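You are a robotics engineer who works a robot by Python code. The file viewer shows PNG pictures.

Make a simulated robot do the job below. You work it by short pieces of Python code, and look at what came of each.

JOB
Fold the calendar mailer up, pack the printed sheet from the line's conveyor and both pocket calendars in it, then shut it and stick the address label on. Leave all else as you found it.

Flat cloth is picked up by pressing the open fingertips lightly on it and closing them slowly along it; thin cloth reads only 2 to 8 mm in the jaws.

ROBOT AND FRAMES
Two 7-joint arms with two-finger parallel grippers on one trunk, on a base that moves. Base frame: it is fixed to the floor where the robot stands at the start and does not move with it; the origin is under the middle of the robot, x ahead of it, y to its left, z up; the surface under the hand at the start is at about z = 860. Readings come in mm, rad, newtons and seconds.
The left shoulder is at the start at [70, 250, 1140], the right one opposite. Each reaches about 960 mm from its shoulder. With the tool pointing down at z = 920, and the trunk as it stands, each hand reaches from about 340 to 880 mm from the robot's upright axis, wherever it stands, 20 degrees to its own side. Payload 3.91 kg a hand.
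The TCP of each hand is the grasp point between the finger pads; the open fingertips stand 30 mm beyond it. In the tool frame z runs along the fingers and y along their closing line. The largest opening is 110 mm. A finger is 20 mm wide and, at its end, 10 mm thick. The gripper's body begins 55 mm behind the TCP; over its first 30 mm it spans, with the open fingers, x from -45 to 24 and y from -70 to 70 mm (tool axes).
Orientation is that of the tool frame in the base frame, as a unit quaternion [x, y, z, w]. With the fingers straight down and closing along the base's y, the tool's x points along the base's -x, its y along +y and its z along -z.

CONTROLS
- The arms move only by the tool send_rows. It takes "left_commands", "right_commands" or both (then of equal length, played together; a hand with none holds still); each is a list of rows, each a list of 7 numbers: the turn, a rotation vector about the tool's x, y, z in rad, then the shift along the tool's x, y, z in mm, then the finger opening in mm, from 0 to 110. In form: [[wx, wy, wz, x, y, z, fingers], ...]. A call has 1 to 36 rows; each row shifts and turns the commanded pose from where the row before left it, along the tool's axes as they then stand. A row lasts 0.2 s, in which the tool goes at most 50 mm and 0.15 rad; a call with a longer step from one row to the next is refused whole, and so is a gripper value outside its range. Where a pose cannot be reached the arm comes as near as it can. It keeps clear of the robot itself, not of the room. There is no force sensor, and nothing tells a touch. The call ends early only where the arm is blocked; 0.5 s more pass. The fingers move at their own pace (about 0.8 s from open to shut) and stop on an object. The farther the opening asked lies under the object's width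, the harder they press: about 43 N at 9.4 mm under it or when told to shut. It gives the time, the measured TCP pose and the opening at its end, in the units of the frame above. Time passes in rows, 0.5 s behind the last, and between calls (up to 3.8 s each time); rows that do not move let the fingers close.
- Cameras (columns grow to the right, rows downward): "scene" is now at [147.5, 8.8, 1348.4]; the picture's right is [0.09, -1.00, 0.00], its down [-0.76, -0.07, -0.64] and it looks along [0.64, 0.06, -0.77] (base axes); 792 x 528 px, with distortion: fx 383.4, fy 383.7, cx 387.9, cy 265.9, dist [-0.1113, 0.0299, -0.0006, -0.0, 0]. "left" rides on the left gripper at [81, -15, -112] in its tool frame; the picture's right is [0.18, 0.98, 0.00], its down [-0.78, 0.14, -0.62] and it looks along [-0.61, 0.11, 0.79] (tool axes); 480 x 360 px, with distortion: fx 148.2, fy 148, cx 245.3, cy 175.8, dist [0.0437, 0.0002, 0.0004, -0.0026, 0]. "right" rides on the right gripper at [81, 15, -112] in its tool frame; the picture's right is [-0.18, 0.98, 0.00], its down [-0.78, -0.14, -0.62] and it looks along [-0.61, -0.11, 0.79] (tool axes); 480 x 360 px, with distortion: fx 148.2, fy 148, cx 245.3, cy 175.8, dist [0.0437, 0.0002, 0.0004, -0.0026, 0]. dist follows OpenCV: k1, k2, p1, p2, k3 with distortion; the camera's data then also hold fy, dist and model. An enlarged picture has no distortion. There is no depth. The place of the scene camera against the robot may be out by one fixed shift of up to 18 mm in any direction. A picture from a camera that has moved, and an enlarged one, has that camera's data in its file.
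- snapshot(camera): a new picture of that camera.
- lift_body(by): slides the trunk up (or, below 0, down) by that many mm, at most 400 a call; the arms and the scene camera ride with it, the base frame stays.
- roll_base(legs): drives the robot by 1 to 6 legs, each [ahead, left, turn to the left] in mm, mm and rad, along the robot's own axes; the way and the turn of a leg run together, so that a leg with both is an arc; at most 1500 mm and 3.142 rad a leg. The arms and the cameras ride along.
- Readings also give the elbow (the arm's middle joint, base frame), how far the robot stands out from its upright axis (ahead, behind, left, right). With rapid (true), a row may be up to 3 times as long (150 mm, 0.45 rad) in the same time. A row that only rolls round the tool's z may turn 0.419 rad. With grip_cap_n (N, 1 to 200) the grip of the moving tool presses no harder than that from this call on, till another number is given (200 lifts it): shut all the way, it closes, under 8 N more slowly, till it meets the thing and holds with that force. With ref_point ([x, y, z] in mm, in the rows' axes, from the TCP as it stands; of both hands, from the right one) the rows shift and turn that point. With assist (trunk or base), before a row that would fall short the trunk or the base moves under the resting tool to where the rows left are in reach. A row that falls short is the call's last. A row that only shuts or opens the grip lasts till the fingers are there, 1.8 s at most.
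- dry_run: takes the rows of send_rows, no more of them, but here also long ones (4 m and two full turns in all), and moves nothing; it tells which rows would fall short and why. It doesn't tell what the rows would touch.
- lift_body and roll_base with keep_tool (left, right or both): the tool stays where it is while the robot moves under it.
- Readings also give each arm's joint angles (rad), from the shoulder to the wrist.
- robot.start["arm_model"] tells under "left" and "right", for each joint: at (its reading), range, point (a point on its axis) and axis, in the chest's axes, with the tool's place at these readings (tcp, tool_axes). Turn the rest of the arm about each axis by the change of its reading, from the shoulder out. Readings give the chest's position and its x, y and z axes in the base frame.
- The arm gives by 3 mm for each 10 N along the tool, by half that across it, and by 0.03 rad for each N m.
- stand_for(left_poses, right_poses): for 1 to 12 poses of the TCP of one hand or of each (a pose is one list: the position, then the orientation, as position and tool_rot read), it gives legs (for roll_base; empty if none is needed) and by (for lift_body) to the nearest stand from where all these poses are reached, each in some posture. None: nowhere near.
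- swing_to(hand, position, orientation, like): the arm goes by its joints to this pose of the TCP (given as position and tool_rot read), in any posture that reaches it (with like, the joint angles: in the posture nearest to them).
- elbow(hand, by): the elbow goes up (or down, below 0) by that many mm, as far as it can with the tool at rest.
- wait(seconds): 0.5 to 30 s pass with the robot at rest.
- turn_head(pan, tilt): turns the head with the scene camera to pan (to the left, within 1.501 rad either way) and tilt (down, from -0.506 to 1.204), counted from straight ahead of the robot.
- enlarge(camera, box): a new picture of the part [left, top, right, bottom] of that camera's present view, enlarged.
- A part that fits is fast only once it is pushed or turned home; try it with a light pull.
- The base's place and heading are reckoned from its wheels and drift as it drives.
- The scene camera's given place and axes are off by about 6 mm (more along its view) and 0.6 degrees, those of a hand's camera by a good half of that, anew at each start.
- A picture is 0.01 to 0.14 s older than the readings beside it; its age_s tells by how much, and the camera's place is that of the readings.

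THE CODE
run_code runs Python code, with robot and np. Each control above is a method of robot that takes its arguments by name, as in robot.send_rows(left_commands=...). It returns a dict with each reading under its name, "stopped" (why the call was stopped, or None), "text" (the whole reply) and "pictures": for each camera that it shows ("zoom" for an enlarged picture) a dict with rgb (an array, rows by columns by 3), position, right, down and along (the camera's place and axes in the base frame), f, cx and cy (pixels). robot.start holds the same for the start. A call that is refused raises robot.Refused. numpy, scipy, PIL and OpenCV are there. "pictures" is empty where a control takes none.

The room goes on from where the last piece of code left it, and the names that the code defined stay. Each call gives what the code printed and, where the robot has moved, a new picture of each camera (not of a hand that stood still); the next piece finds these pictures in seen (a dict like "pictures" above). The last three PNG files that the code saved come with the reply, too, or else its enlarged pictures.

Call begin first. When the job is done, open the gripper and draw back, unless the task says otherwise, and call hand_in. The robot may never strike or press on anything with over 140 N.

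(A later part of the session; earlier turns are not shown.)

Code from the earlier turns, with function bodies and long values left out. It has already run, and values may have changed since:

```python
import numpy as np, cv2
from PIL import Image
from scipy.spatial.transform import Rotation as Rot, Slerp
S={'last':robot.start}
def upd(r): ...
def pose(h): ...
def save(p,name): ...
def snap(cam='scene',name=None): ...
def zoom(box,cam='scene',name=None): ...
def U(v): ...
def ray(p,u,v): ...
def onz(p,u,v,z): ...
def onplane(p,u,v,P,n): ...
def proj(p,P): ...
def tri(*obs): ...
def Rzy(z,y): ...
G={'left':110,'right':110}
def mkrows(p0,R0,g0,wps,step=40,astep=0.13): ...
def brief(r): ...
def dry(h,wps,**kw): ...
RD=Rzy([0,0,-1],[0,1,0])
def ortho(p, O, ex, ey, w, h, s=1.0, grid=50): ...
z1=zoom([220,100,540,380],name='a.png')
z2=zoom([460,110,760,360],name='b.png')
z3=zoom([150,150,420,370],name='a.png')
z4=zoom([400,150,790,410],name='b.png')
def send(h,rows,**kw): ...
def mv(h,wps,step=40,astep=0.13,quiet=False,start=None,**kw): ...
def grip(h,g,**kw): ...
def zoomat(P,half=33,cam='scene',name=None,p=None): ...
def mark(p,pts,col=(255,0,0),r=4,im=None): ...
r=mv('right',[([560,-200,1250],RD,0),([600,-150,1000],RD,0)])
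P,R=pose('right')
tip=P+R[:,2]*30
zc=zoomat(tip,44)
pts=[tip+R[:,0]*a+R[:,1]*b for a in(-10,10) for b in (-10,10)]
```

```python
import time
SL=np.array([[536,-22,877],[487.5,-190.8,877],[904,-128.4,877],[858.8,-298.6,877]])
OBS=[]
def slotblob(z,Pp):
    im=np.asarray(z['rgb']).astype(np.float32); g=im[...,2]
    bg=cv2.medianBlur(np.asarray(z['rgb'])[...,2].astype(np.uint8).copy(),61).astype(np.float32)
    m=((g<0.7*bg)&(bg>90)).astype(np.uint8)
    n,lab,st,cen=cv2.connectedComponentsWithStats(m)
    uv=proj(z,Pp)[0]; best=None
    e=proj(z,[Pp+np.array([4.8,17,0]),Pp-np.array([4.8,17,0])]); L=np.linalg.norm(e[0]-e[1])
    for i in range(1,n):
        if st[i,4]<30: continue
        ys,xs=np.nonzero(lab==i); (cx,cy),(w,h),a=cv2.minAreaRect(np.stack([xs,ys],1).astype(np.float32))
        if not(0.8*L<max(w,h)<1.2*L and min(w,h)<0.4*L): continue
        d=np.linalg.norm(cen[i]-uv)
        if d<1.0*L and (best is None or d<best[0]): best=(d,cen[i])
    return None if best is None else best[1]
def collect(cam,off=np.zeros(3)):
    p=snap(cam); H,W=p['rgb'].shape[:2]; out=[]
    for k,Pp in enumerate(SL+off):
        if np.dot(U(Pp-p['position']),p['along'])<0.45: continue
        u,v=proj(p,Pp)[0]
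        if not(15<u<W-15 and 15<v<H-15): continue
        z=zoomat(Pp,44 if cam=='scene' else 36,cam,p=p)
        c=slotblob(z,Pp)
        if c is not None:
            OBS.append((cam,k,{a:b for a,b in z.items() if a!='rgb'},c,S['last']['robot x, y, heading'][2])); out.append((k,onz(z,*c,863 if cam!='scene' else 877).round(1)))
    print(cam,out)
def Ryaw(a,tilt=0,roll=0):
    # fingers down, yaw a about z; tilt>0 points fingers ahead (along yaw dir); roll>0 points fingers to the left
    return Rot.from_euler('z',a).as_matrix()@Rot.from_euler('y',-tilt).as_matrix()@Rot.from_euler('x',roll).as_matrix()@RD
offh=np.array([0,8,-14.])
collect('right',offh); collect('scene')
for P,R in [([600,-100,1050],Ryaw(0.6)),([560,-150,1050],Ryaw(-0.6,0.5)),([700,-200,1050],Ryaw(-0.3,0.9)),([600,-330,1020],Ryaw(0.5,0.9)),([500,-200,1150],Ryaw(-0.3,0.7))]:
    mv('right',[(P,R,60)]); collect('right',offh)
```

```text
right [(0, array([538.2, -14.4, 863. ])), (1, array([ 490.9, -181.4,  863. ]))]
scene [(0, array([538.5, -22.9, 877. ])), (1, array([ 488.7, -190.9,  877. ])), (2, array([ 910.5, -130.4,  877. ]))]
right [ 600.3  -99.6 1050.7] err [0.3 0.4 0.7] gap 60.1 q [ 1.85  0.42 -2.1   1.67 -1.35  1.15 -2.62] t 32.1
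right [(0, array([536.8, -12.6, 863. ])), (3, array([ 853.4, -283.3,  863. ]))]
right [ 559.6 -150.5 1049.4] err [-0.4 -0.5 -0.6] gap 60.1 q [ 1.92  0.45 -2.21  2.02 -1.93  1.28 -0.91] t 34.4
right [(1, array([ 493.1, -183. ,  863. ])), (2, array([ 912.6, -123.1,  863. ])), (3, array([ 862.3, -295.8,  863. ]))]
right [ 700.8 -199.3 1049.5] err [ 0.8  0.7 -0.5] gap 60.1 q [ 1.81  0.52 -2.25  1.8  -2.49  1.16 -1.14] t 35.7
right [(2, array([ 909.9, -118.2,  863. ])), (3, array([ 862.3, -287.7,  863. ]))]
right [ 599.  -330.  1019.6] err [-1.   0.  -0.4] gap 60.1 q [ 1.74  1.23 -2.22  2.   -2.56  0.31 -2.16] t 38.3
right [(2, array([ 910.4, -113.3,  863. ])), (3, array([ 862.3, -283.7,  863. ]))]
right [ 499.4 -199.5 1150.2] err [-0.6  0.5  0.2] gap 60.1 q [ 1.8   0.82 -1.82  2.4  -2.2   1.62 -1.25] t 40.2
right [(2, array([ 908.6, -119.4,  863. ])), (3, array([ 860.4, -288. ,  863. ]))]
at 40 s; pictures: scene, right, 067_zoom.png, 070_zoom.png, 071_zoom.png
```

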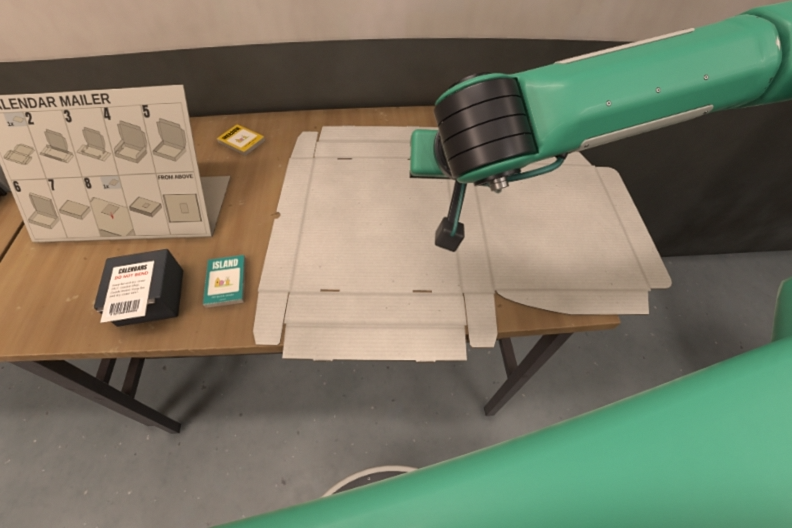

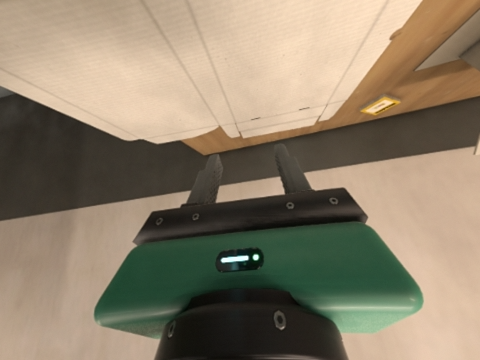

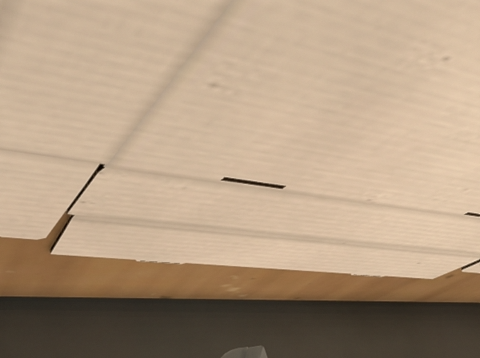

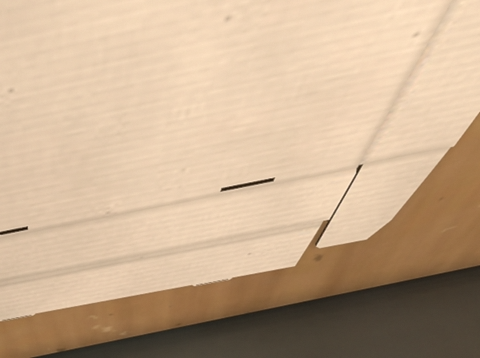

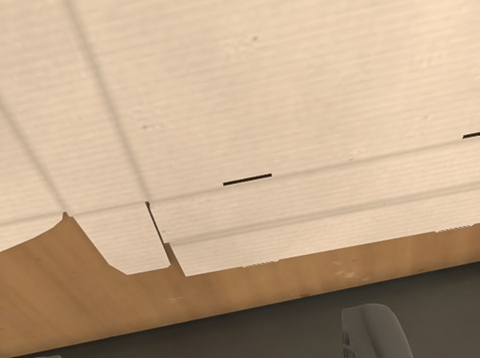

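```python
for P,R in [([560,-100,960],Ryaw(-0.28,0.1)),([520,-30,950],Ryaw(0.7,0.2)),([500,-190,950],Ryaw(-1.0,0.2)),([800,-250,980],Ryaw(-0.28,0.6))]:
    mv('right',[(P,R,60)]); collect('right',offh)
mv('right',[([550,-520,1150],Ryaw(-0.3,0.3),60)])
for P,R in [([600,100,1200],Ryaw(-0.3)),([600,-80,1000],Ryaw(-0.3,0.1)),([540,-30,950],Ryaw(0.5,0.2)),([520,-160,960],Ryaw(-1.0,0.2)),([720,-120,1020],Ryaw(-0.5,0.8)),([560,-100,1060],Ryaw(-0.5,0.6))]:
    mv('left',[(P,R,60)]); collect('left',offh)
mv('left',[([480,330,1200],Ryaw(0),60)])
collect('scene')
upd(robot.turn_head(pan=0.2,tilt=0.7)); collect('scene')
upd(robot.turn_head(pan=-0.6,tilt=1.1)); collect('scene')
upd(robot.lift_body(by=-160))
upd(robot.turn_head(pan=-0.6,tilt=0.6)); collect('scene')
upd(robot.turn_head(pan=0.1,tilt=0.9)); collect('scene')
upd(robot.turn_head(pan=-0.28,tilt=0.8)); collect('scene')
p3=snap(name='a.png')
```

```text
right [ 560.4 -102.   957.8] err [ 0.4 -2.  -2.2] gap 60.1 q [ 1.46  0.52 -1.82  1.78 -1.84  1.29 -1.53] t 42.7
right [(0, array([539.7, -12.6, 863. ])), (1, array([ 491.8, -180.6,  863. ]))]
right [520.7 -28.8 952.7] err [0.7 1.2 2.7] gap 60.1 q [ 1.47  0.44 -1.88  1.88 -1.93  1.13 -2.31] t 44.6
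right [(0, array([535.2, -11. , 863. ])), (3, array([ 851.5, -273.2,  863. ]))]
right [ 498.4 -192.4  948.5] err [-1.6 -2.4 -1.5] gap 60.1 q [ 1.36  0.74 -1.78  2.02 -2.02  1.46 -0.77] t 47.9
right [(1, array([ 490.8, -183.3,  863. ])), (3, array([ 857.6, -283.7,  863. ]))]
right [ 799.3 -247.7  979.9] err [-0.7  2.3 -0.1] gap 60.1 q [ 1.47  0.55 -1.84  1.27 -2.18  0.99 -1.84] t 50.0
right [(2, array([ 910. , -117.7,  863. ])), (3, array([ 861.9, -287.3,  863. ]))]
right [ 548.6 -519.5 1151.9] err [-1.4  0.5  1.9] gap 60.1 q [ 1.81  1.42 -1.74  1.86 -1.72  1.4  -2.39] t 53.5
left [ 599.7  101.5 1199.9] err [-0.3  1.5 -0.1] gap 59.4 q [ 2.04  0.46 -1.98  1.65 -1.17  1.36 -2.38] t 57.0
left [(0, array([539.2, -16. , 863. ])), (1, array([ 490.8, -184.9,  863. ])), (3, array([ 860.2, -291.8,  863. ]))]
left [ 597.5  -80.1 1003. ] err [-2.5 -0.1  3. ] gap 59.4 q [ 1.72  0.03 -2.07  1.43 -1.42  1.06 -2.1 ] t 59.0
left [(0, array([537.3, -12.9, 863. ])), (1, array([ 488.8, -181.2,  863. ]))]
left [542.8 -30.2 947.6] err [ 2.8 -0.2 -2.4] gap 59.4 q [ 1.78  0.01 -2.26  1.66 -1.61  0.98 -1.  ] t 60.9
left [(0, array([538. , -14.9, 863. ]))]
left [ 520.3 -161.1  960.4] err [ 0.3 -1.1  0.4] gap 59.4 q [ 1.68 -0.1  -2.11  1.52 -1.54  0.86 -2.52] t 63.8
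left [(1, array([ 488.7, -182.7,  863. ])), (2, array([ 903.8, -121. ,  863. ]))]
left [ 717.8 -116.8 1019. ] err [-2.2  3.2 -1. ] gap 59.4 q [ 1.67  0.05 -2.11  1.37 -2.28  0.65 -1.75] t 66.1
left [(2, array([ 911.8, -121.1,  863. ])), (3, array([ 863.2, -291.3,  863. ]))]
left [ 562.  -100.8 1060.5] err [ 2.  -0.8  0.5] gap 59.4 q [ 1.84  0.12 -2.07  1.84 -2.12  0.89 -1.62] t 67.8
left [(3, array([ 859. , -290.9,  863. ]))]
left [ 480.3  330.6 1200.5] err [0.3 0.6 0.5] gap 59.4 q [ 2.26  1.12 -2.14  2.09 -1.29  1.49 -2.28] t 70.8
scene [(0, array([538.9, -23.3, 877. ])), (1, array([ 489. , -191.3,  877. ])), (2, array([ 910.1, -130.9,  877. ])), (3, array([ 859.6, -299.2,  877. ]))]
scene [(0, array([536.8, -17.6, 877. ])), (1, array([ 487.3, -185.5,  877. ])), (2, array([ 906.5, -124.2,  877. ])), (3, array([ 855.7, -292.1,  877. ]))]
scene [(0, array([537.6, -25.8, 877. ])), (1, array([ 488. , -194.2,  877. ])), (2, array([ 909.9, -134.3,  877. ])), (3, array([ 859.7, -303.2,  877. ]))]
scene [(0, array([538.7, -22.7, 877. ])), (1, array([ 489.1, -191.7,  877. ])), (2, array([ 914., -130.,  877.])), (3, array([ 863.6, -300.1,  877. ]))]
scene [(0, array([535.7, -21. , 877. ])), (1, array([ 485.7, -188.4,  877. ])), (2, array([ 905.7, -128.2,  877. ])), (3, array([ 854.4, -295.9,  877. ]))]
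scene [(0, array([537.8, -22.8, 877. ])), (1, array([ 487.7, -191.2,  877. ])), (2, array([ 911. , -130.4,  877. ])), (3, array([ 859.9, -299.8,  877. ]))]
at 80 s; pictures: scene, right, left, a.png
```

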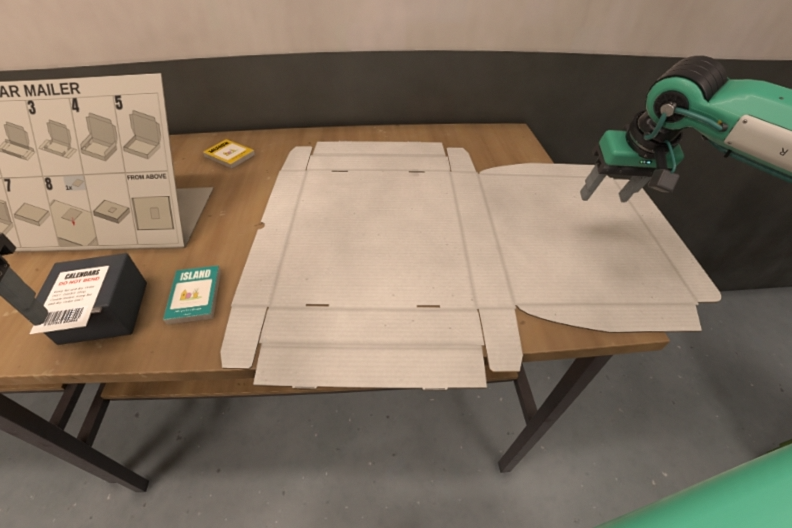

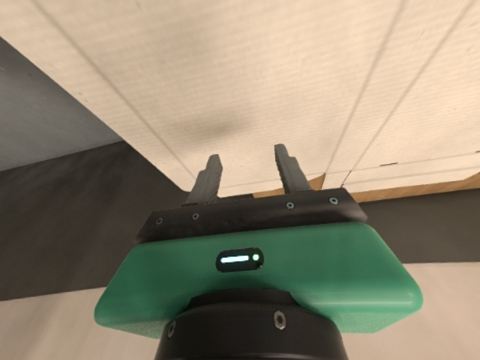

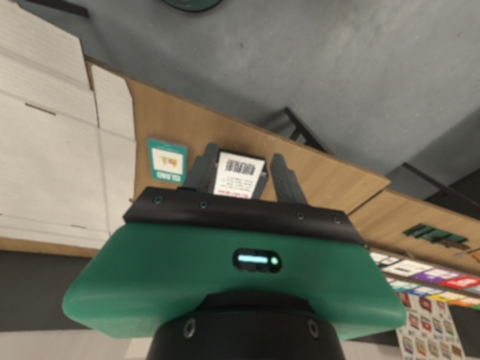

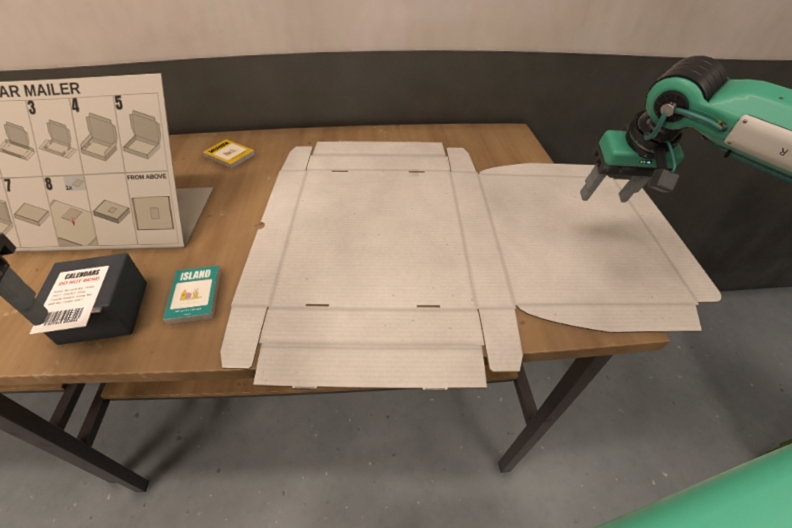

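```python
from scipy.optimize import least_squares
CAMS=['scene','right','left']
def corr(p,c,shift,hd):
    Rm=np.stack([p['right'],p['down'],p['along']],1)
    q=dict(p); R2=Rm@Rot.from_rotvec(c[3:6]).as_matrix()
    q['position']=np.array(p['position'])+Rm@c[:3]+Rot.from_euler('z',hd).apply(shift)
    q['right'],q['down'],q['along']=R2[:,0],R2[:,1],R2[:,2]
    return q
def res(x):
    pts=np.c_[x[:8].reshape(4,2),np.full(4,x[8])]; sh=x[9:12]; C=x[12:].reshape(3,6); out=[]
    for cam,k,z,c,hd in OBS:
        q=corr(z,C[CAMS.index(cam)],sh if cam=='scene' else np.zeros(3),hd)
        e=(proj(q,pts[k])[0]-c)/z['f']; d=np.linalg.norm(pts[k]-q['position'])
        out+=list(e*d/np.hypot(0.6,0.002*d))
    out+=list(sh/12)+list(C[0,:3]/5)+list(C[0,3:]/0.008)+list(C[1:,:3].ravel()/3)+list(C[1:,3:].ravel()/0.005)
    return np.array(out)
x0=np.r_[(SL+offh)[:,:2].ravel(),863,np.zeros(21)]
sol=least_squares(res,x0,loss='soft_l1',x_scale='jac'); x=sol.x
print(x[:9],x[9:12]); print(x[12:].reshape(3,6)); print(np.abs(sol.fun).max(),np.std(sol.fun))
print(np.sqrt(np.diag(np.linalg.inv(sol.jac.T@sol.jac)))[:12])
CAL={'sh':x[9:12].copy(),'C':x[12:].reshape(3,6).copy()}
SLT=np.c_[x[:8].reshape(4,2),np.full(4,x[8])]
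print(np.linalg.norm(SLT[0]-SLT[1]),np.linalg.norm(SLT[2]-SLT[3]),np.linalg.norm(SLT[0]-SLT[2]),np.linalg.norm(SLT[1]-SLT[3]))
def fix(p,cam):
    return corr(p,CAL['C'][CAMS.index(cam)],CAL['sh'] if cam=='scene' else np.zeros(3),S['last']['robot x, y, heading'][2])
def snap(cam='scene',name=None):
    r=robot.snapshot(camera=cam); p=fix(r['pictures'][cam],cam)
    if name: save(p,name)
    return p
def zoom(box,cam='scene',name=None):
    r=robot.enlarge(camera=cam,box=[int(b) for b in box]); p=fix(r['pictures']['zoom'],cam)
    if name: save(p,name)
    return p
```

```text
[ 536.42   -14.032  488.082 -182.833  905.81  -119.012  857.432 -287.882  864.301] [ 4.303  5.959 -8.744]
[[-2.226  2.142 -1.014 -0.007  0.001 -0.009]
 [-2.507  0.797 -4.779 -0.001 -0.001  0.003]
 [-1.768  2.505 -1.972  0.007  0.006  0.001]]
13.429576640826005 1.5526593253417693
[0.666 0.604 0.589 0.623 1.363 0.802 1.091 0.871 0.986 1.962 1.63  2.73 ]
175.58558371710848 175.6632928582255 384.0181458626252 383.9975446156245
at 80 s; pictures: none, as the robot has not moved
```

```python
ZT=860.5
class Fr:
    def __init__(s,c,a,z=ZT):
        s.c=np.array([c[0],c[1],z]); s.a=a; s.R=Rot.from_euler('z',a).as_matrix()
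    def p(s,*v):
        v=np.array(v[0] if len(v)==1 else v,float); return s.c+v@s.R.T
    def d(s,*v):
        v=np.array(v[0] if len(v)==1 else v,float); return v@s.R.T
    def inv(s,P): return (np.array(P)-s.c)@s.R
    def Rzy(s,z,y): return s.R@Rzy(z,y)
    def __repr__(s): return f'Fr({s.c.round(1)},{s.a:.4f})'
d=(SLT[2]+SLT[3]-SLT[0]-SLT[1]); B=Fr(SLT.mean(0),np.arctan2(d[1],d[0])); print(B)
def tiles(cam='scene',nx=3,ny=3,box=None):
    p=snap(cam); H,W=p['rgb'].shape[:2]; l,t,r_,b=box or (0,0,W,H); out=[]
    for i in range(nx):
        for j in range(ny):
            w=(r_-l)/nx;h=(b-t)/ny
            out.append(zoom([max(0,l+i*w-10),max(0,t+j*h-10),min(W,l+(i+1)*w+10),min(H,t+(j+1)*h+10)],cam))
    return [p]+out
def topview(ps,F,z,u0,u1,v0,v1,s=1.0,grid=50,name='a.png'):
    # u up, v to the left
    a,b=np.meshgrid(np.arange(int((v1-v0)*s))/s,np.arange(int((u1-u0)*s))/s)
    P=F.p(np.stack([u1-b.ravel(),v1-a.ravel(),np.full(a.size,z)],1))
    im=np.zeros(a.shape+(3,),np.uint8)
    for p in ps:
        uv=proj(p,P).astype(np.float32).reshape(a.shape+(2,)); H,W=p['rgb'].shape[:2]
        dd=(P-p['position']); front=(dd@p['along']>0.45*np.linalg.norm(dd,axis=1)).reshape(a.shape)
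        m=(uv[...,0]>1)&(uv[...,0]<W-2)&(uv[...,1]>1)&(uv[...,1]<H-2)&front
        t=cv2.remap(np.ascontiguousarray(p['rgb']).astype(np.uint8),uv[...,0],uv[...,1],cv2.INTER_LINEAR); im[m]=t[m]
    if grid:
        for uu in np.arange(np.ceil(u0/grid)*grid,u1,grid):
            for vv in np.arange(np.ceil(v0/grid)*grid,v1,grid):
                cv2.drawMarker(im,(int(round((v1-vv)*s)),int(round((u1-uu)*s))),(0,0,255),cv2.MARKER_CROSS,5,1)
            cv2.putText(im,str(int(uu)),(2,int((u1-uu)*s)+4),0,0.4,(255,0,0),1)
        for vv in np.arange(np.ceil(v0/grid)*grid,v1,grid):
            cv2.putText(im,str(int(vv)),(int((v1-vv)*s)-12,12),0,0.4,(255,0,0),1)
    Image.fromarray(im).save(name); return im
T0=tiles(box=(0,100,750,400),nx=4,ny=2)
topview(T0,B,3.5,-400,450,-700,700,1.0,name='a.png')
topview(T0,B,3.5,-360,-100,-300,300,2.5,name='b.png')
topview(T0,B,3.5,-300,300,-680,-130,2,name='c.png');
```

```text
Fr([ 696.9 -150.9  860.5],-0.2770)
at 80 s; pictures: a.png, b.png, c.png
```

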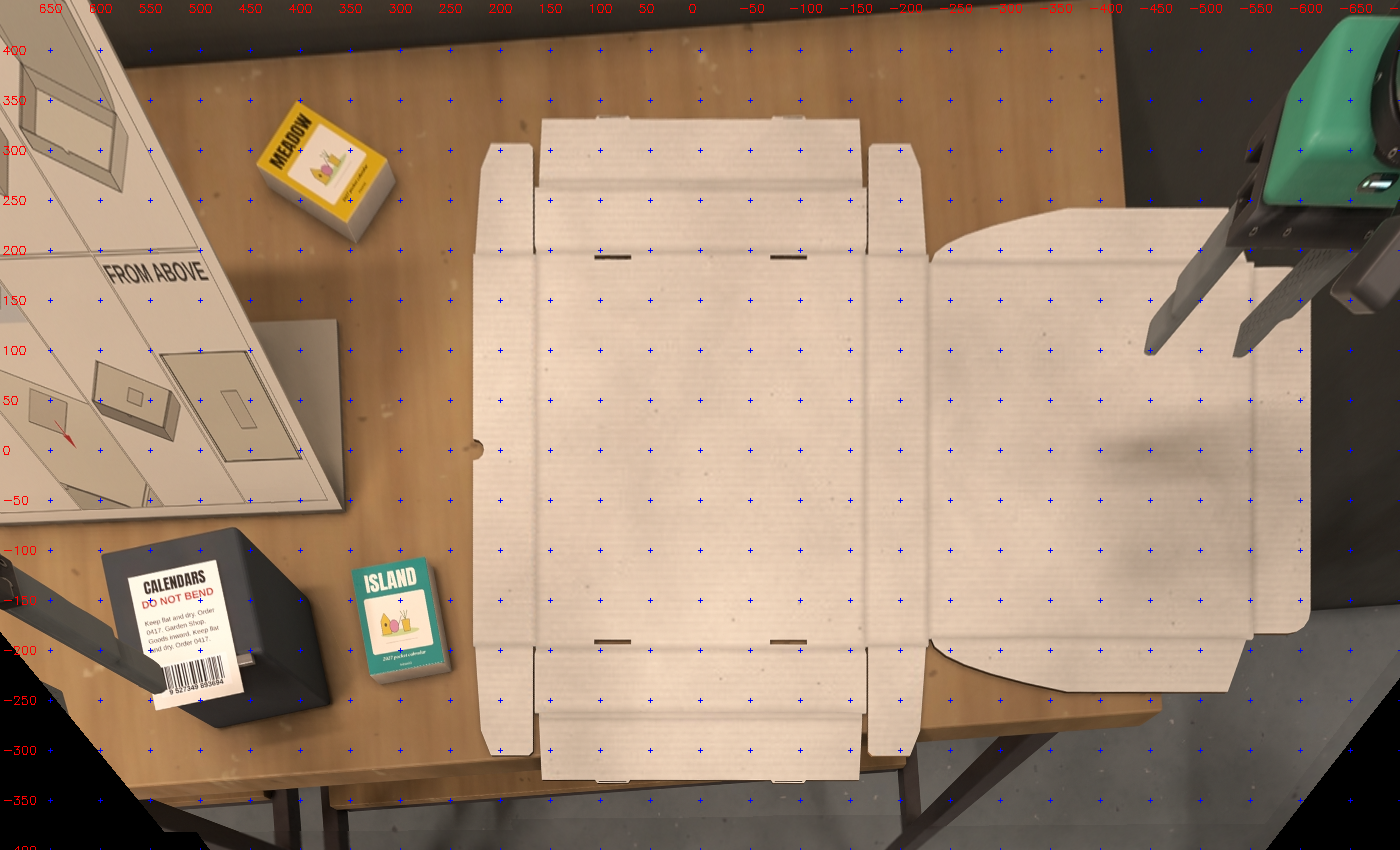

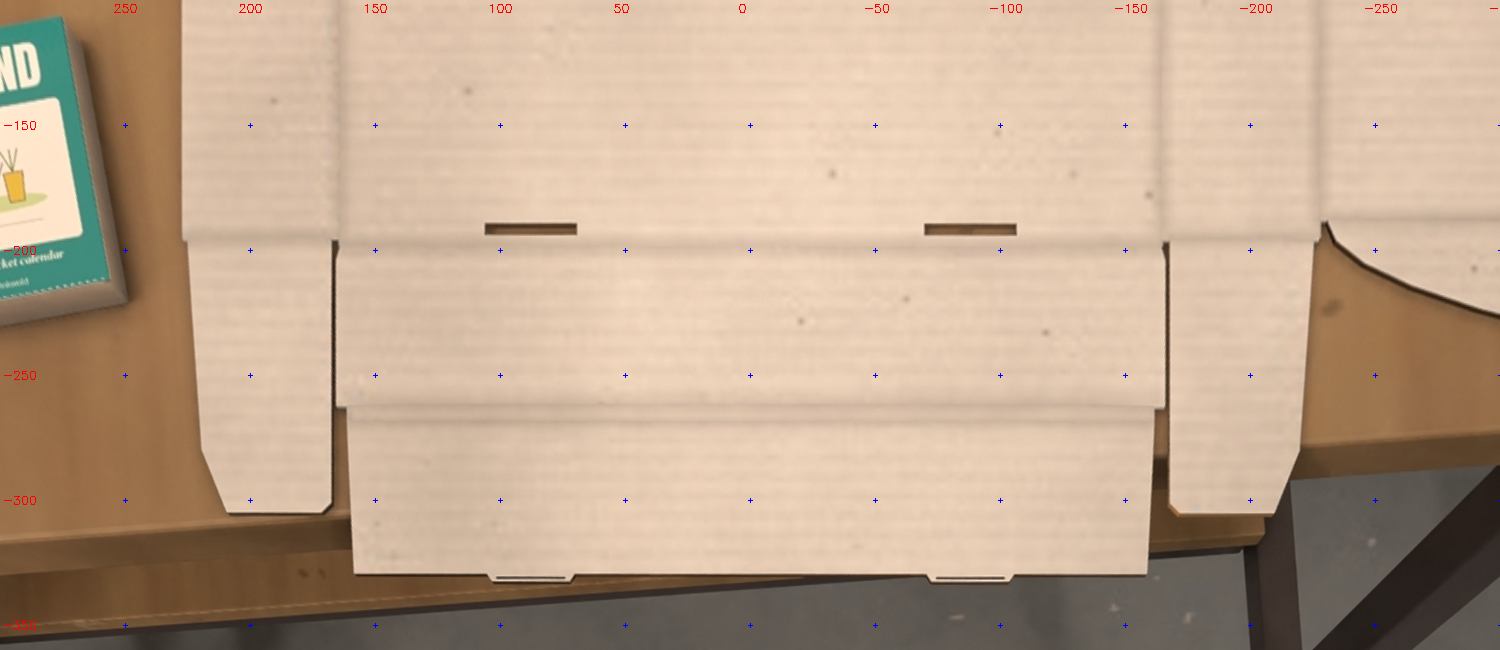

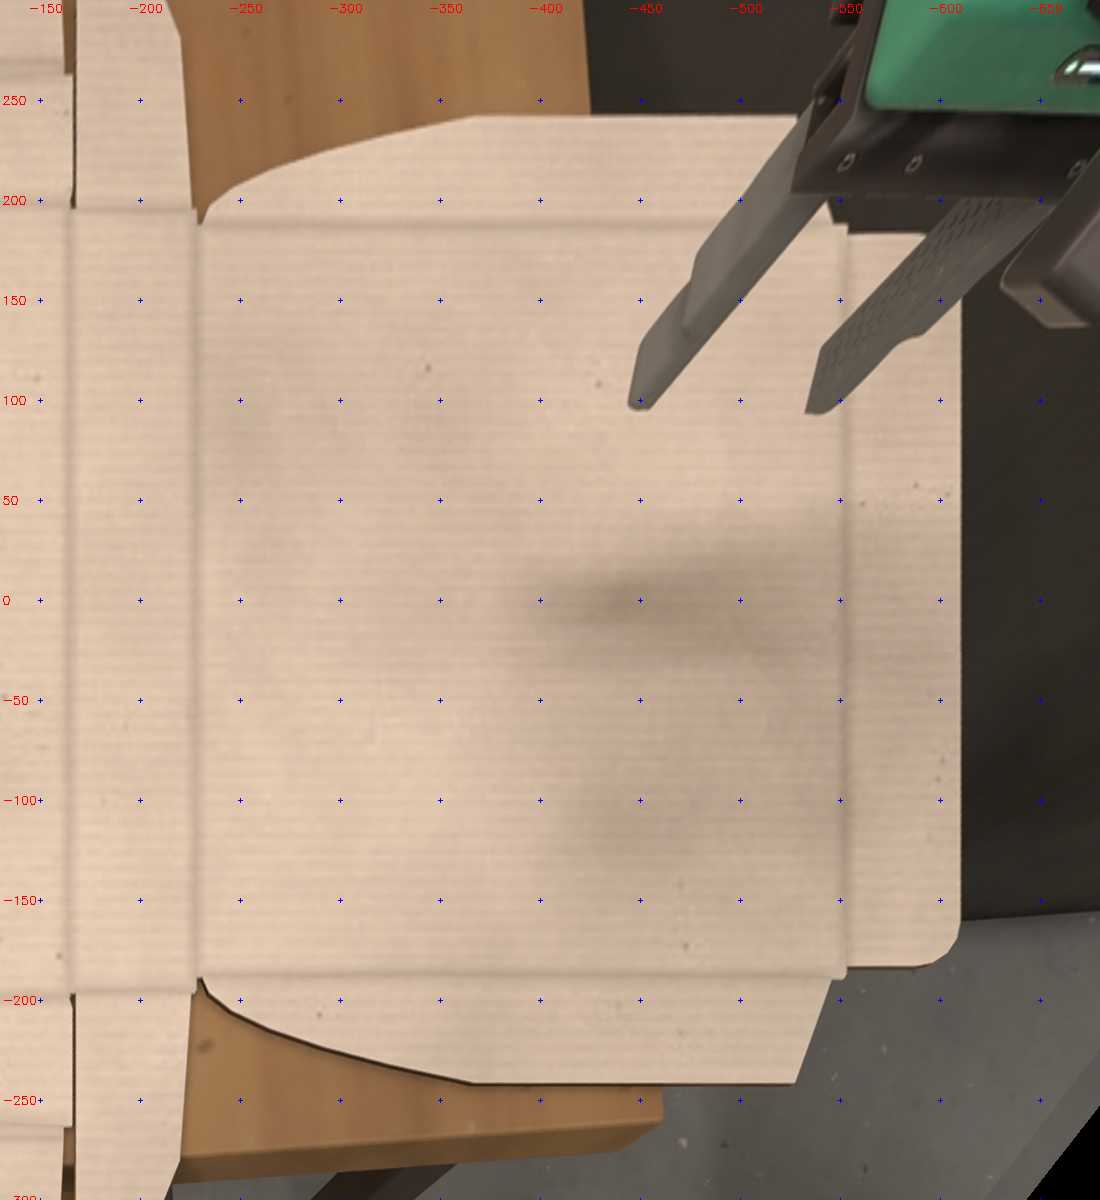

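```python
TF0=Fr(B.p(-262,-460,0),-0.2056); print(TF0, TF0.inv([0,0,ZT]), TF0.inv(B.c))
mv('left',[([500,250,1150],Ryaw(0),0)])
mv('right',[([520,-400,1150],Ryaw(0,0.2),60)])
r=upd(robot.roll_base(legs=[[-15,-80,-0.205]])); brief(r)
upd(robot.turn_head(pan=-0.05,tilt=0.85))
SLB=np.array([[-192,87.8,3.3],[-192,-87.8,3.3],[192,87.8,3.3],[192,-87.8,3.3]])
def slotblob2(z,Pp,dv):
    g=np.asarray(z['rgb'])[...,2].astype(np.float32)
    bg=cv2.medianBlur(np.asarray(z['rgb'])[...,2].astype(np.uint8).copy(),61).astype(np.float32)
    m=((g<0.7*bg)&(bg>70)).astype(np.uint8)
    n,lab,st,cen=cv2.connectedComponentsWithStats(m)
    uv=proj(z,Pp)[0]; best=None
    e=proj(z,[Pp+dv*18,Pp-dv*18]); L=np.linalg.norm(e[0]-e[1])
    for i in range(1,n):
        if st[i,4]<30: continue
        ys,xs=np.nonzero(lab==i); (cx,cy),(w,h),a=cv2.minAreaRect(np.stack([xs,ys],1).astype(np.float32))
        if not(0.8*L<max(w,h)<1.25*L and min(w,h)<0.45*L): continue
        d=np.linalg.norm(cen[i]-uv)
        if d<1.5*L and (best is None or d<best[0]): best=(d,cen[i])
    return None if best is None else best[1]
def fit2d(A,Q,z=ZT):
    A=np.array(A)[:,:2];Q=np.array(Q)[:,:2]; a=A-A.mean(0);q=Q-Q.mean(0)
    th=np.arctan2((a[:,0]*q[:,1]-a[:,1]*q[:,0]).sum(),(a*q).sum()); Rm=np.array([[np.cos(th),-np.sin(th)],[np.sin(th),np.cos(th)]])
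    c=Q.mean(0)-Rm@A.mean(0); print(' fit res',np.linalg.norm(A@Rm.T+c-Q,axis=1).round(1)); return Fr(c,th,z)
def locate(F,cam='scene'):
    p=snap(cam); A=[];Q=[]
    for s in SLB:
        z=zoomat(F.p(s),44 if cam=='scene' else 36,cam,p=p); c=slotblob2(z,F.p(s),F.d(0,1,0))
        if c is not None: A.append(s);Q.append(onz(z,*c,ZT+3.3))
    print(' slots',len(A))
    if len(A)<2: return F
    F2=fit2d(A,Q); F2=Fr(F2.c,F.a+(F2.a-F.a+np.pi)%(2*np.pi)-np.pi); print(' moved',F.inv(F2.c)[:2].round(1),round(F2.a-F.a,4),F2); return F2
B=locate(B)
snap(name='a.png');
```

```text
Fr([ 319.1 -521.8  860.5],-0.2056) [-418.925  445.616    0.   ] [294.147 440.138   0.   ]
left [ 499.5  248.6 1149.5] err [-0.5 -1.4 -0.5] gap 0.0 q [ 2.36  0.86 -2.02  1.93 -1.06  1.57 -2.18] t 82.2
right [ 520.  -400.7 1149.2] err [ 0.  -0.7 -0.8] gap 60.1 q [ 2.01  1.23 -1.57  1.91 -1.42  1.76 -2.44] t 84.5
left [ 517.9   62.7 1148.3] z [ 0.  0. -1.] y [0.2  0.98 0.  ] gap 0.0 q [ 2.36  0.86 -2.02  1.94 -1.06  1.57 -2.17]
right [ 405.2 -575.9 1150.2] z [ 0.19 -0.04 -0.98] y [ 0.2   0.98 -0.  ] gap 60.1 q [ 2.01  1.22 -1.57  1.91 -1.42  1.76 -2.44]
t 86.3 base [-22.1, -72.4, -0.209] chest [-19.4, -77.1, 1143.9] stopped None
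 slots 4
 fit res [0.3 0.4 0.4 0.4]
 moved [ 2.  -1.7] -0.0029 Fr([ 698.4 -153.1  860.5],-0.2799)
at 87 s; pictures: scene, right, left, a.png
```

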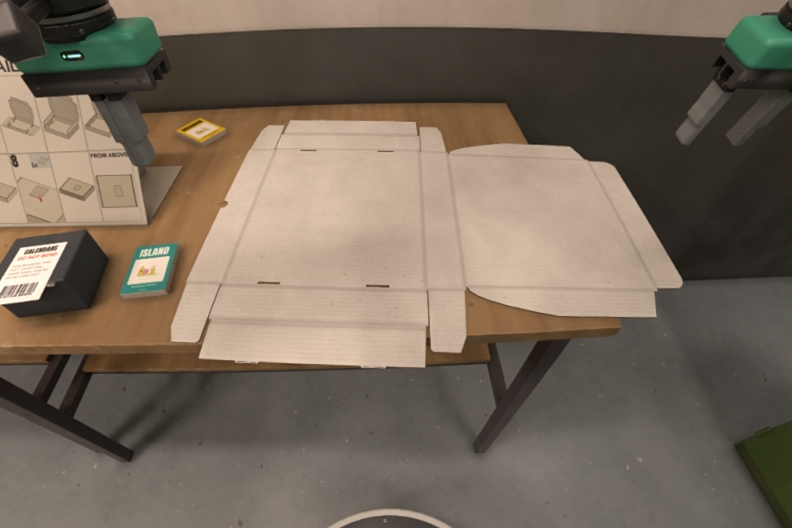

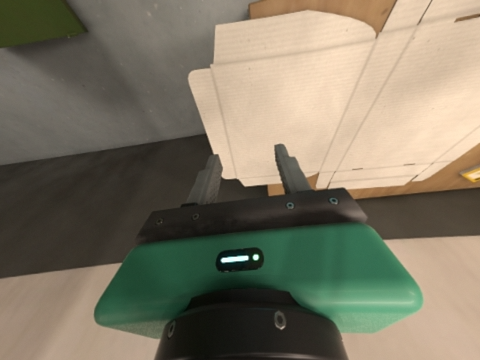

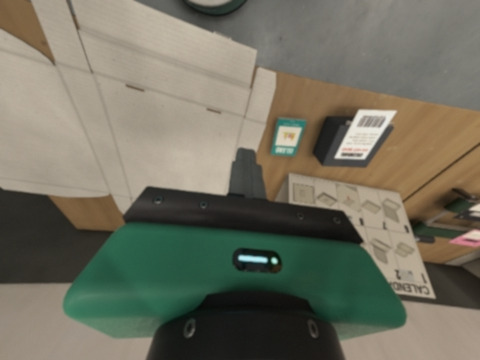

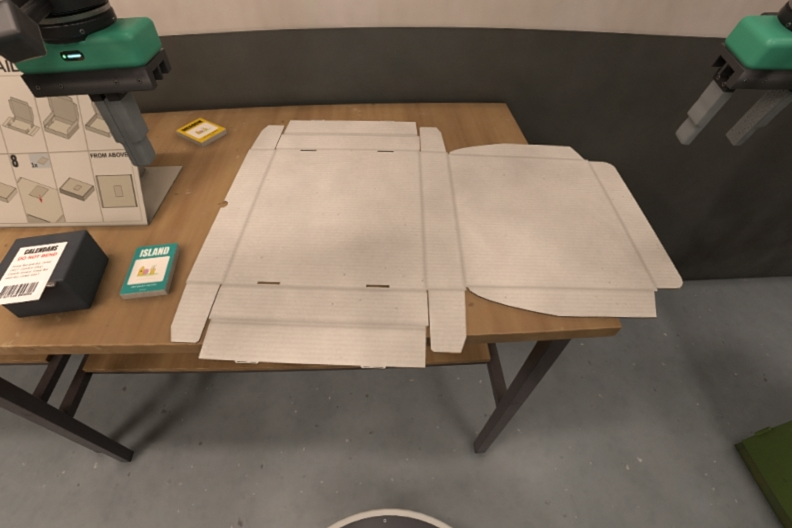

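```python
RL=B.Rzy([0,0,-1],[0,1,0])
mv('left',[(B.p(-60,20,120),RL,0),(B.p(-60,20,45),RL,0)])
for i in range(9):
    r=upd(robot.send_rows(left_commands=[[0,0,0,0,0,2,0]]))
    print(i,r['left_position'],r['chest position'],r['stopped'],r['clock'])
```

```text
left [ 647.6 -119.   904.9] err [ 1.3 -1.7 -0.6] gap 0.0 q [ 1.81  0.34 -2.08  1.42 -1.26  1.2  -2.26] t 89.7
0 [648.1, -117.0, 902.7] [-19.5, -77.2, 1143.4] None 90.3
1 [646.9, -117.1, 902.1] [-19.6, -77.0, 1143.4] None 91.5
2 [646.5, -117.0, 900.5] [-19.5, -77.1, 1143.4] None 91.9
3 [647.5, -116.0, 898.0] [-19.5, -77.2, 1143.0] None 92.6
4 [645.2, -116.7, 896.1] [-19.5, -77.2, 1143.0] None 93.1
5 [646.1, -116.3, 893.3] [-19.5, -77.2, 1143.0] None 93.6
6 [646.6, -117.5, 892.8] [-19.6, -77.1, 1143.0] None 94.1
7 [646.5, -117.4, 892.8] [-19.3, -79.0, 1143.2] None 94.5
8 [646.5, -117.4, 892.8] [-19.6, -78.8, 1143.5] None 95.0
at 95 s; pictures: scene, left
```

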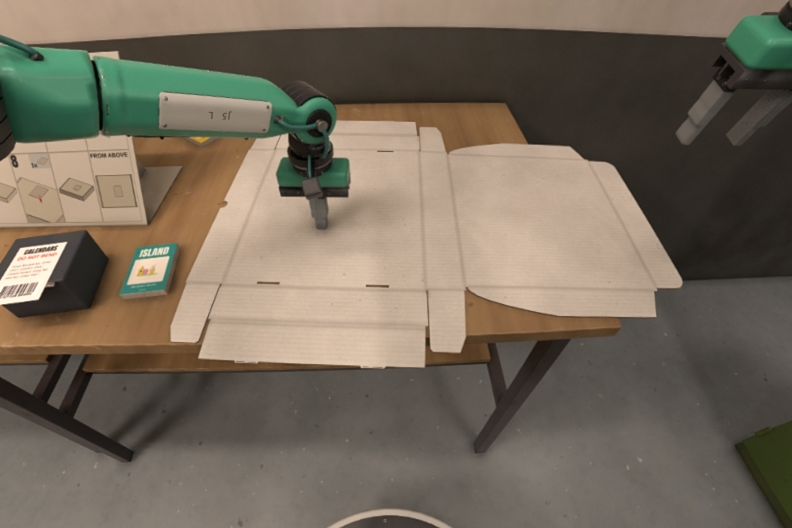

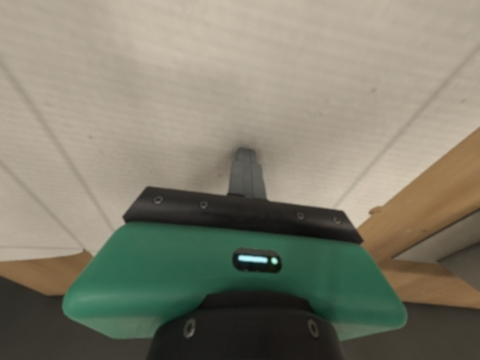

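```python
for i in range(4):
    r=upd(robot.send_rows(left_commands=[[0,0,0,0,0,-2,0]]))
    print(i,r['left_position'],r['chest position'],r['stopped'],r['clock'])
print(r['text'])
r=upd(robot.send_rows(left_commands=[[0,0,0,0,0,-30,0]]))
zoomat(pose('left')[0]+[0,0,-10],30,'left',name='a.png')
```

```text
0 [646.6, -117.5, 892.8] [-19.4, -78.8, 1143.4] None 95.2
1 [646.6, -117.4, 892.8] [-18.5, -78.7, 1144.2] None 95.6
2 [646.6, -116.5, 892.2] [-18.0, -78.5, 1144.2] None 96.1
3 [647.5, -117.1, 896.0] [-18.1, -78.4, 1144.3] None 96.6
clock: 96.6
left_position: [647.5, -117.1, 896.0]
left_tool_rot: [0.137, 0.991, 0.002, 0.0]
left_finger_gap: 0.0
left_joint angles: [1.808, 0.344, -2.098, 1.419, -1.265, 1.18, -2.255]
left_elbow: [488.7, 192.6, 1224.6]
right_position: [403.9, -577.4, 1151.2]
right_tool_rot: [0.102, 0.99, -0.011, 0.098]
right_finger_gap: 60.1
right_joint angles: [2.011, 1.225, -1.564, 1.913, -1.417, 1.761, -2.442]
right_elbow: [55.4, -723.3, 1211.2]
left joints allow a turn about the tool's z of: [0.698, -5.411]
trunk travel left (down, up): [-579.0, 361.0]
robot x, y, heading: [-22.0, -72.3, -0.209]
stands out: [719.0, 290.0, 453.0, 694.0]
chest position: [-18.1, -78.4, 1144.3]
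chest axes: [[0.9784, -0.2069, -0.0039], [0.2069, 0.9784, 0.0012], [0.0036, -0.002, 1.0]]
head pan, tilt: [-0.049, 0.848]
at 97 s; pictures: scene, left, a.png
```

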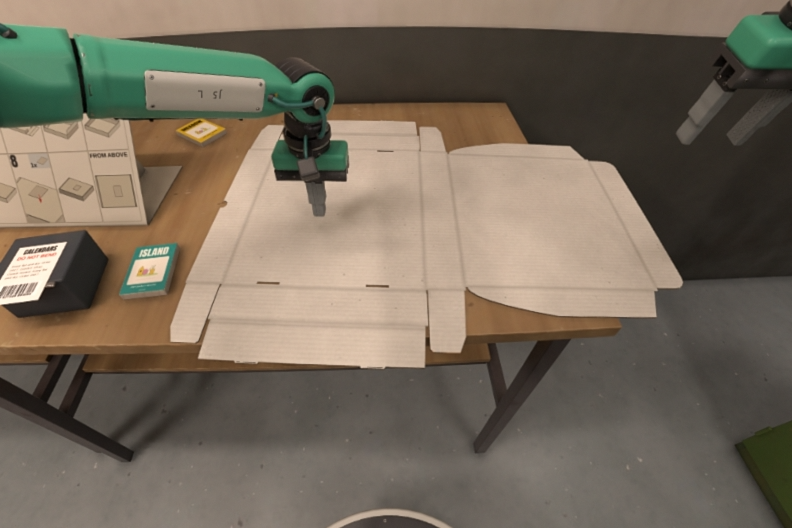

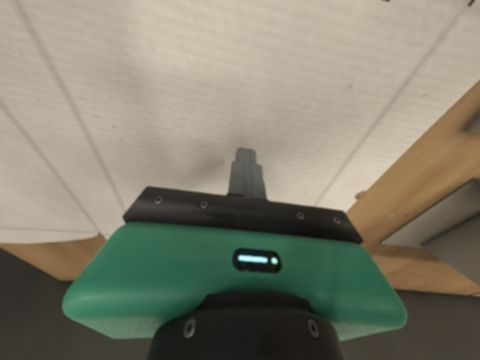

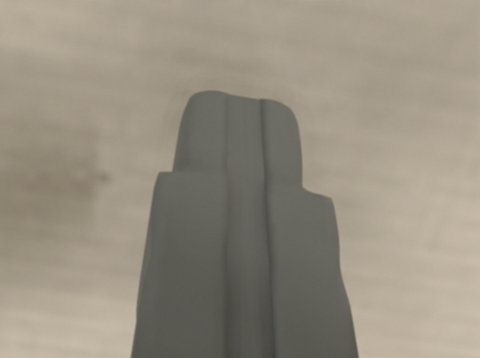

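```python
ZT=860.3; B=Fr(B.c,B.a,ZT)
CMD={h:pose(h) for h in ('left','right')}
def sync(h=None,k=1.0):
    for hh in ([h] if h else ['left','right']):
        P,R=pose(hh); p,Q=CMD[hh]
        CMD[hh]=(p+k*(P-p), Q@Rot.from_rotvec(k*Rot.from_matrix(Q.T@R).as_rotvec()).as_matrix())
def adv(h,rows):
    p,R=CMD[h]
    for w in rows:
        p=p+R@np.array(w[3:6]); R=R@Rot.from_rotvec(w[:3]).as_matrix()
    CMD[h]=(p,R); G[h]=rows[-1][6]
def report(h,r):
    P,Q=pose(h); p,R=CMD[h]
    print(h,'B',B.inv(P).round(1),'err',((P-p)@B.R).round(1),'rot',np.round(Rot.from_matrix(Q@R.T).as_rotvec()@B.R,3),'gap',r[h+'_finger_gap'],'q',np.round(r[h+'_joint angles'],2),'t',r['clock'])
class Short(Exception): pass
def play(rowsd,free=True,quiet=False,**kw):
    n=max(len(v) for v in rowsd.values())
    for h in rowsd: rowsd[h]=rowsd[h]+[[0,0,0,0,0,0,rowsd[h][-1][6]]]*(n-len(rowsd[h]))
    for i in range(0,n,36):
        r=upd(robot.send_rows(**{h+'_commands':v[i:i+36] for h,v in rowsd.items()},**kw))
        for h,v in rowsd.items(): adv(h,v[i:i+36])
        bad=r['stopped'] or any(np.linalg.norm(pose(h)[0]-CMD[h][0])>25 for h in rowsd)
        if bad or not r['text'].startswith('clock'):
            print('!!',r['stopped'],'|',r['text'].split('clock:')[0])
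        if bad:
            for h in rowsd: report(h,r); sync(h)
            raise Short()
    for h in rowsd:
        if not quiet: report(h,r)
        if free is True or (free and h in free): sync(h,0.5)
    return r
def mv(h,wps,step=40,astep=0.13,free=True,quiet=False,**kw):
    rows,g=mkrows(*CMD[h],G[h],wps,step,astep)
    return play({h:rows},free,quiet,**kw)
def mv2(wl,wr,step=40,astep=0.13,free=False,quiet=False,**kw):
    # waypoints paired one to one
    st={h:(*CMD[h],G[h]) for h in CMD}; out={'left':[],'right':[]}
    for a,b in zip(wl,wr):
        W={'left':a,'right':b}; n=max(len(mkrows(*st[h],[W[h]],step,astep)[0]) for h in W)
        for h,w in W.items():
            p,R,g=st[h]; P=np.array(w[0],float) if w[0] is not None else p; Q=w[1] if len(w)>1 and w[1] is not None else R
            g=w[2] if len(w)>2 and w[2] is not None else g
            rv=Rot.from_matrix(R.T@Q).as_rotvec(); d=(P-p)/n
            for i in range(n):
                out[h].append([float(x) for x in (*(rv/n),*(R.T@d),g)]); R=R@Rot.from_rotvec(rv/n).as_matrix()
            st[h]=(P,Q,g)
    return play(out,free,quiet,**kw)
def dry(h,wps,step=150,astep=0.5):
    rows,g=mkrows(*CMD[h],G[h],wps,step,astep)
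    if len(rows)>36: rows,g=mkrows(*CMD[h],G[h],wps,4000,3.1)
    print(h,len(rows),'rows:',robot.dry_run(**{h+'_commands':rows})['text'])
def rotabout(P,R,A,d,deg):
    M=Rot.from_rotvec(U(d)*np.radians(deg)).as_matrix(); return A+M@(P-A),M@R
def body(by,**kw):
    r=upd(robot.lift_body(by=by,**kw)); sync(); print('chest',r['chest position'],r['stopped']); return r
def head(pan,tilt): upd(robot.turn_head(pan=pan,tilt=tilt))
Rg=B.Rzy([1,1,0],[0,0,1]); Pg=B.p(-176,-541,1.3)
Aback=B.p(0,-165,1.3); dback=B.d(-1,0,0)
pre=Pg-Rg[:,2]*80
w=[(pre+[0,0,120],Rg,40),(pre,Rg),(Pg,Rg)]+[rotabout(Pg,Rg,Aback,dback,a) for a in range(10,131,10)]
print(B.inv(w[-5][0]))
dry('right',w)
RLh=B.Rzy([0.2,-0.55,-0.8],[0,1,0])
dry('left',[(B.p(0,-20,2.5)-RLh[:,2]*30,RLh)])
```

```text
[-176.  -165.   377.3]
right 19 rows: right hand would fall short: row 6, 7, 8, 9, 10, 11, 12, 13, 14, 15, 16, 17, 18, 19 (row 6: joint 2, 3, 7 at its end (1 is at the shoulder); short by 68.0 mm and 0.0 rad; the last pose is in reach with the trunk moved by -100.0 mm; with assist the robot looks for a place from which the rows are in reach)
left 2 rows: every row is in reach
at 97 s; pictures: scene
```

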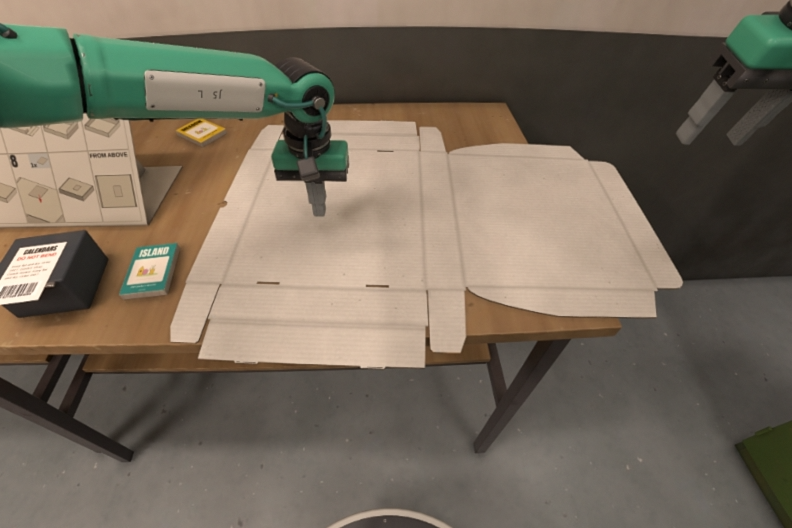

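```python
AM=robot.start['arm_model']
print(robot.start['chest position'],robot.start['chest axes'])
def rodr(w,t):
    K=np.array([[0,-w[2],w[1]],[w[2],0,-w[0]],[-w[1],w[0],0]]); return np.eye(3)+np.sin(t)*K+(1-np.cos(t))*K@K
MD={h:dict(at=np.array(AM[h]['at']),rg=np.array(AM[h]['range']),pt=np.array(AM[h]['point']),ax=np.array([U(a) for a in AM[h]['axis']]),tcp=np.array(AM[h]['tcp']),R=Rot.from_matrix(np.array(AM[h]['tool_axes']).T).as_matrix()) for h in ('left','right')}
def fk(h,q):
    m=MD[h]; R=np.eye(3); t=np.zeros(3); pts=[];axs=[]
    for i in range(7):
        pts.append(R@m['pt'][i]+t); axs.append(R@m['ax'][i])
        Ri=rodr(m['ax'][i],q[i]-m['at'][i]); t=t+R@(m['pt'][i]-Ri@m['pt'][i]); R=R@Ri
    return R@m['tcp']+t,R@m['R'],np.array(pts),np.array(axs)
def chest(dz=0,dx=0,dy=0,da=0):
    r=S['last']; C=np.array(r['chest axes']).T; c=np.array(r['chest position'])+C@np.array([dx,dy,dz])
    return c,Rot.from_euler('z',da).as_matrix()@C
def Q(h): return np.array(S['last'][h+'_joint angles'])
for h in ('left','right'):
    c,C=chest(); p,R,pts,_=fk(h,Q(h)); print(c+C@p-pose(h)[0],Rot.from_matrix((C@R).T@pose(h)[1]).as_rotvec(), c+C@pts[3],S['last'][h+'_elbow'])
def ik(h,P,R,q0,ch=None,it=60,center=0.05):
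    c,C=ch or chest(); P=C.T@(P-c); R=C.T@R; q=np.array(q0,float); rg=MD[h]['rg']; lo=rg[:,0]+0.03; hi=rg[:,1]-0.03
    for k in range(it):
        p,Rr,pts,axs=fk(h,q); e=np.r_[(P-p)/300,Rot.from_matrix(R@Rr.T).as_rotvec()]
        if np.abs(e).max()<1e-3 and k>4: break
        J=np.r_[np.cross(axs,p-pts).T/300,axs.T]
        free=np.ones(7)
        for _ in range(3):
            Jf=J*free; Ji=Jf.T@np.linalg.inv(Jf@Jf.T+1e-3*np.eye(6)); dq=Ji@e
            g=np.clip(0.35-(q-lo),0,1)-np.clip(0.35-(hi-q),0,1)
            if k<it-15: dq+= (np.diag(free)-Ji@Jf)@(g*center*6)
            bad=((q<=lo)&(dq<0))|((q>=hi)&(dq>0))
            if not bad.any(): break
            free[bad]=0
        n=np.abs(dq).max(); q=np.clip(q+dq*min(1,0.3/max(n,1e-9)),lo,hi)
    p,Rr,pts,axs=fk(h,q)
    return q,np.linalg.norm(P-p)+300*np.linalg.norm(Rot.from_matrix(R@Rr.T).as_rotvec()),pts
def margin(h,q): rg=MD[h]['rg']; return min((q-rg[:,0]).min(),(rg[:,1]-q).min())
def track(h,wps,q0,ch=None):
    q=q0; out=[]
    for w in wps:
        q2,e,pts=ik(h,w[0],w[1],q,ch); out.append((q2,e,margin(h,q2),pts,np.abs(q2-q).max())); q=q2
    return out
rng=np.random.default_rng(0)
def seeds(h,wps,ch=None,n=25,show=4):
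    rg=MD[h]['rg']; sols=[]
    for i in range(n):
        q0=Q(h) if i==0 else rng.uniform(rg[:,0],rg[:,1])
        q,e,pts=ik(h,wps[0][0],wps[0][1],q0,ch,it=90)
        if e>2 or any(np.abs(q-s[1]).max()<0.5 for s in sols): continue
        t=track(h,wps,q,ch); sols.append((max(a[1] for a in t),q,min(a[2] for a in t),t))
    sols.sort(key=lambda s:(s[0]>2,-s[2],s[0]))
    for s in sols[:show]: print(' err %.0f mar %.2f jump %.2f'%(s[0],s[2],max(a[4] for a in s[3])),s[1].round(2),'->',s[3][-1][0].round(2),'elb',s[3][0][3][3].round(0),s[3][-1][3][3].round(0))
    if not sols: print(' none')
    return sols
for zdir in ([1,1,0],[1,0.3,0],[0.4,1,0]):
  for sy in (1,-1):
    Rg=B.Rzy(zdir,[0,0,sy]); print(zdir,sy)
    w=[rotabout(Pg,Rg,Aback,dback,a) for a in range(0,131,10)]
    seeds('right',w,show=2)
```

```text
[6.2, 0.2, 1139.4] [[1.0, 0.0, -0.0039], [0.0, 1.0, -0.0005], [0.0039, 0.0005, 1.0]]
[-2.35   0.15   2.745] [ 0.003  0.006 -0.002] [ 484.026  195.697 1239.062] [485.3, 196.3, 1236.4]
[-4.275  0.88   1.331] [ 0.001  0.005 -0.001] [  54.012 -727.737 1208.567] [55.4, -723.3, 1211.2]
[1, 1, 0] 1
 err 0 mar 0.04 jump 0.38 [ 0.14  0.09  0.87  1.76  1.53 -1.6   0.35] -> [ 2.2  -0.36 -1.9   1.33  1.48 -1.81  1.27] elb [ 136. -303. -390.] [366. -92. 213.]
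 err 0 mar 0.04 jump 0.38 [ 0.37 -0.06  1.11  1.76 -1.85  1.89 -2.84] -> [ 2.2  -0.36 -1.9   1.33 -1.67  1.81 -1.87] elb [ 186. -265. -381.] [366. -92. 213.]
[1, 1, 0] -1
 err 0 mar 0.04 jump 0.38 [ 0.26  0.01  0.99  1.76 -1.73  1.75  0.34] -> [ 2.2  -0.36 -1.9   1.33 -1.67  1.81  1.27] elb [ 165. -280. -386.] [366. -92. 213.]
 err 0 mar 0.04 jump 0.39 [-0.01  0.25  0.7   1.76  1.71 -1.37 -2.8 ] -> [ 2.2  -0.36 -1.9   1.33  1.48 -1.81 -1.87] elb [  80. -358. -385.] [365. -92. 213.]
[1, 0.3, 0] 1
 err 8 mar 0.03 jump 0.46 [-0.03 -0.04  0.77  2.   -1.82  1.04 -2.7 ] -> [ 2.12 -0.27 -1.87  1.64 -2.22  1.82 -1.77] elb [  64. -252. -400.] [ 393. -127.  195.]
 err 8 mar 0.03 jump 0.54 [-0.4   0.53  0.36  2.   -1.44  0.32 -2.63] -> [ 2.12 -0.27 -1.87  1.64 -2.22  1.82 -1.77] elb [ -48. -458. -322.] [ 393. -127.  195.]
[1, 0.3, 0] -1
 err 8 mar 0.03 jump 0.49 [ 0.28 -0.27  1.1   2.01 -2.    1.43  0.3 ] -> [ 2.12 -0.27 -1.87  1.64 -2.22  1.82  1.37] elb [ 166. -170. -379.] [ 393. -127.  195.]
 err 8 mar 0.03 jump 0.43 [ 0.24 -0.25  1.06  2.    1.16 -1.39 -2.82] -> [ 2.12 -0.27 -1.87  1.64  0.92 -1.82 -1.77] elb [ 144. -184. -387.] [ 393. -127.  195.]
[0.4, 1, 0] 1
 err 20 mar 0.03 jump 0.37 [ 0.24  0.25  0.77  1.52  1.69 -1.9   0.31] -> [ 2.11 -0.37 -1.85  1.1   1.71 -1.98  1.19] elb [ 147. -389. -366.] [381. -88. 186.]
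 err 20 mar 0.03 jump 0.37 [ 0.06  0.48  0.52  1.52 -1.17  1.61 -2.91] -> [ 2.11 -0.37 -1.85  1.1  -1.43  1.98 -1.95] elb [ 112. -432. -353.] [381. -88. 186.]
[0.4, 1, 0] -1
 err 20 mar 0.03 jump 0.37 [ 0.24  0.25  0.78  1.52  1.68 -1.91 -2.83] -> [ 2.11 -0.37 -1.85  1.1   1.71 -1.98 -1.95] elb [ 151. -385. -367.] [381. -88. 186.]
 err 20 mar 0.03 jump 0.37 [ 0.21  0.28  0.74  1.52 -1.42  1.86  0.31] -> [ 2.11 -0.37 -1.85  1.09 -1.43  1.98  1.19] elb [ 141. -396. -365.] [381. -88. 186.]
at 97 s; pictures: none, as the robot has not moved
```

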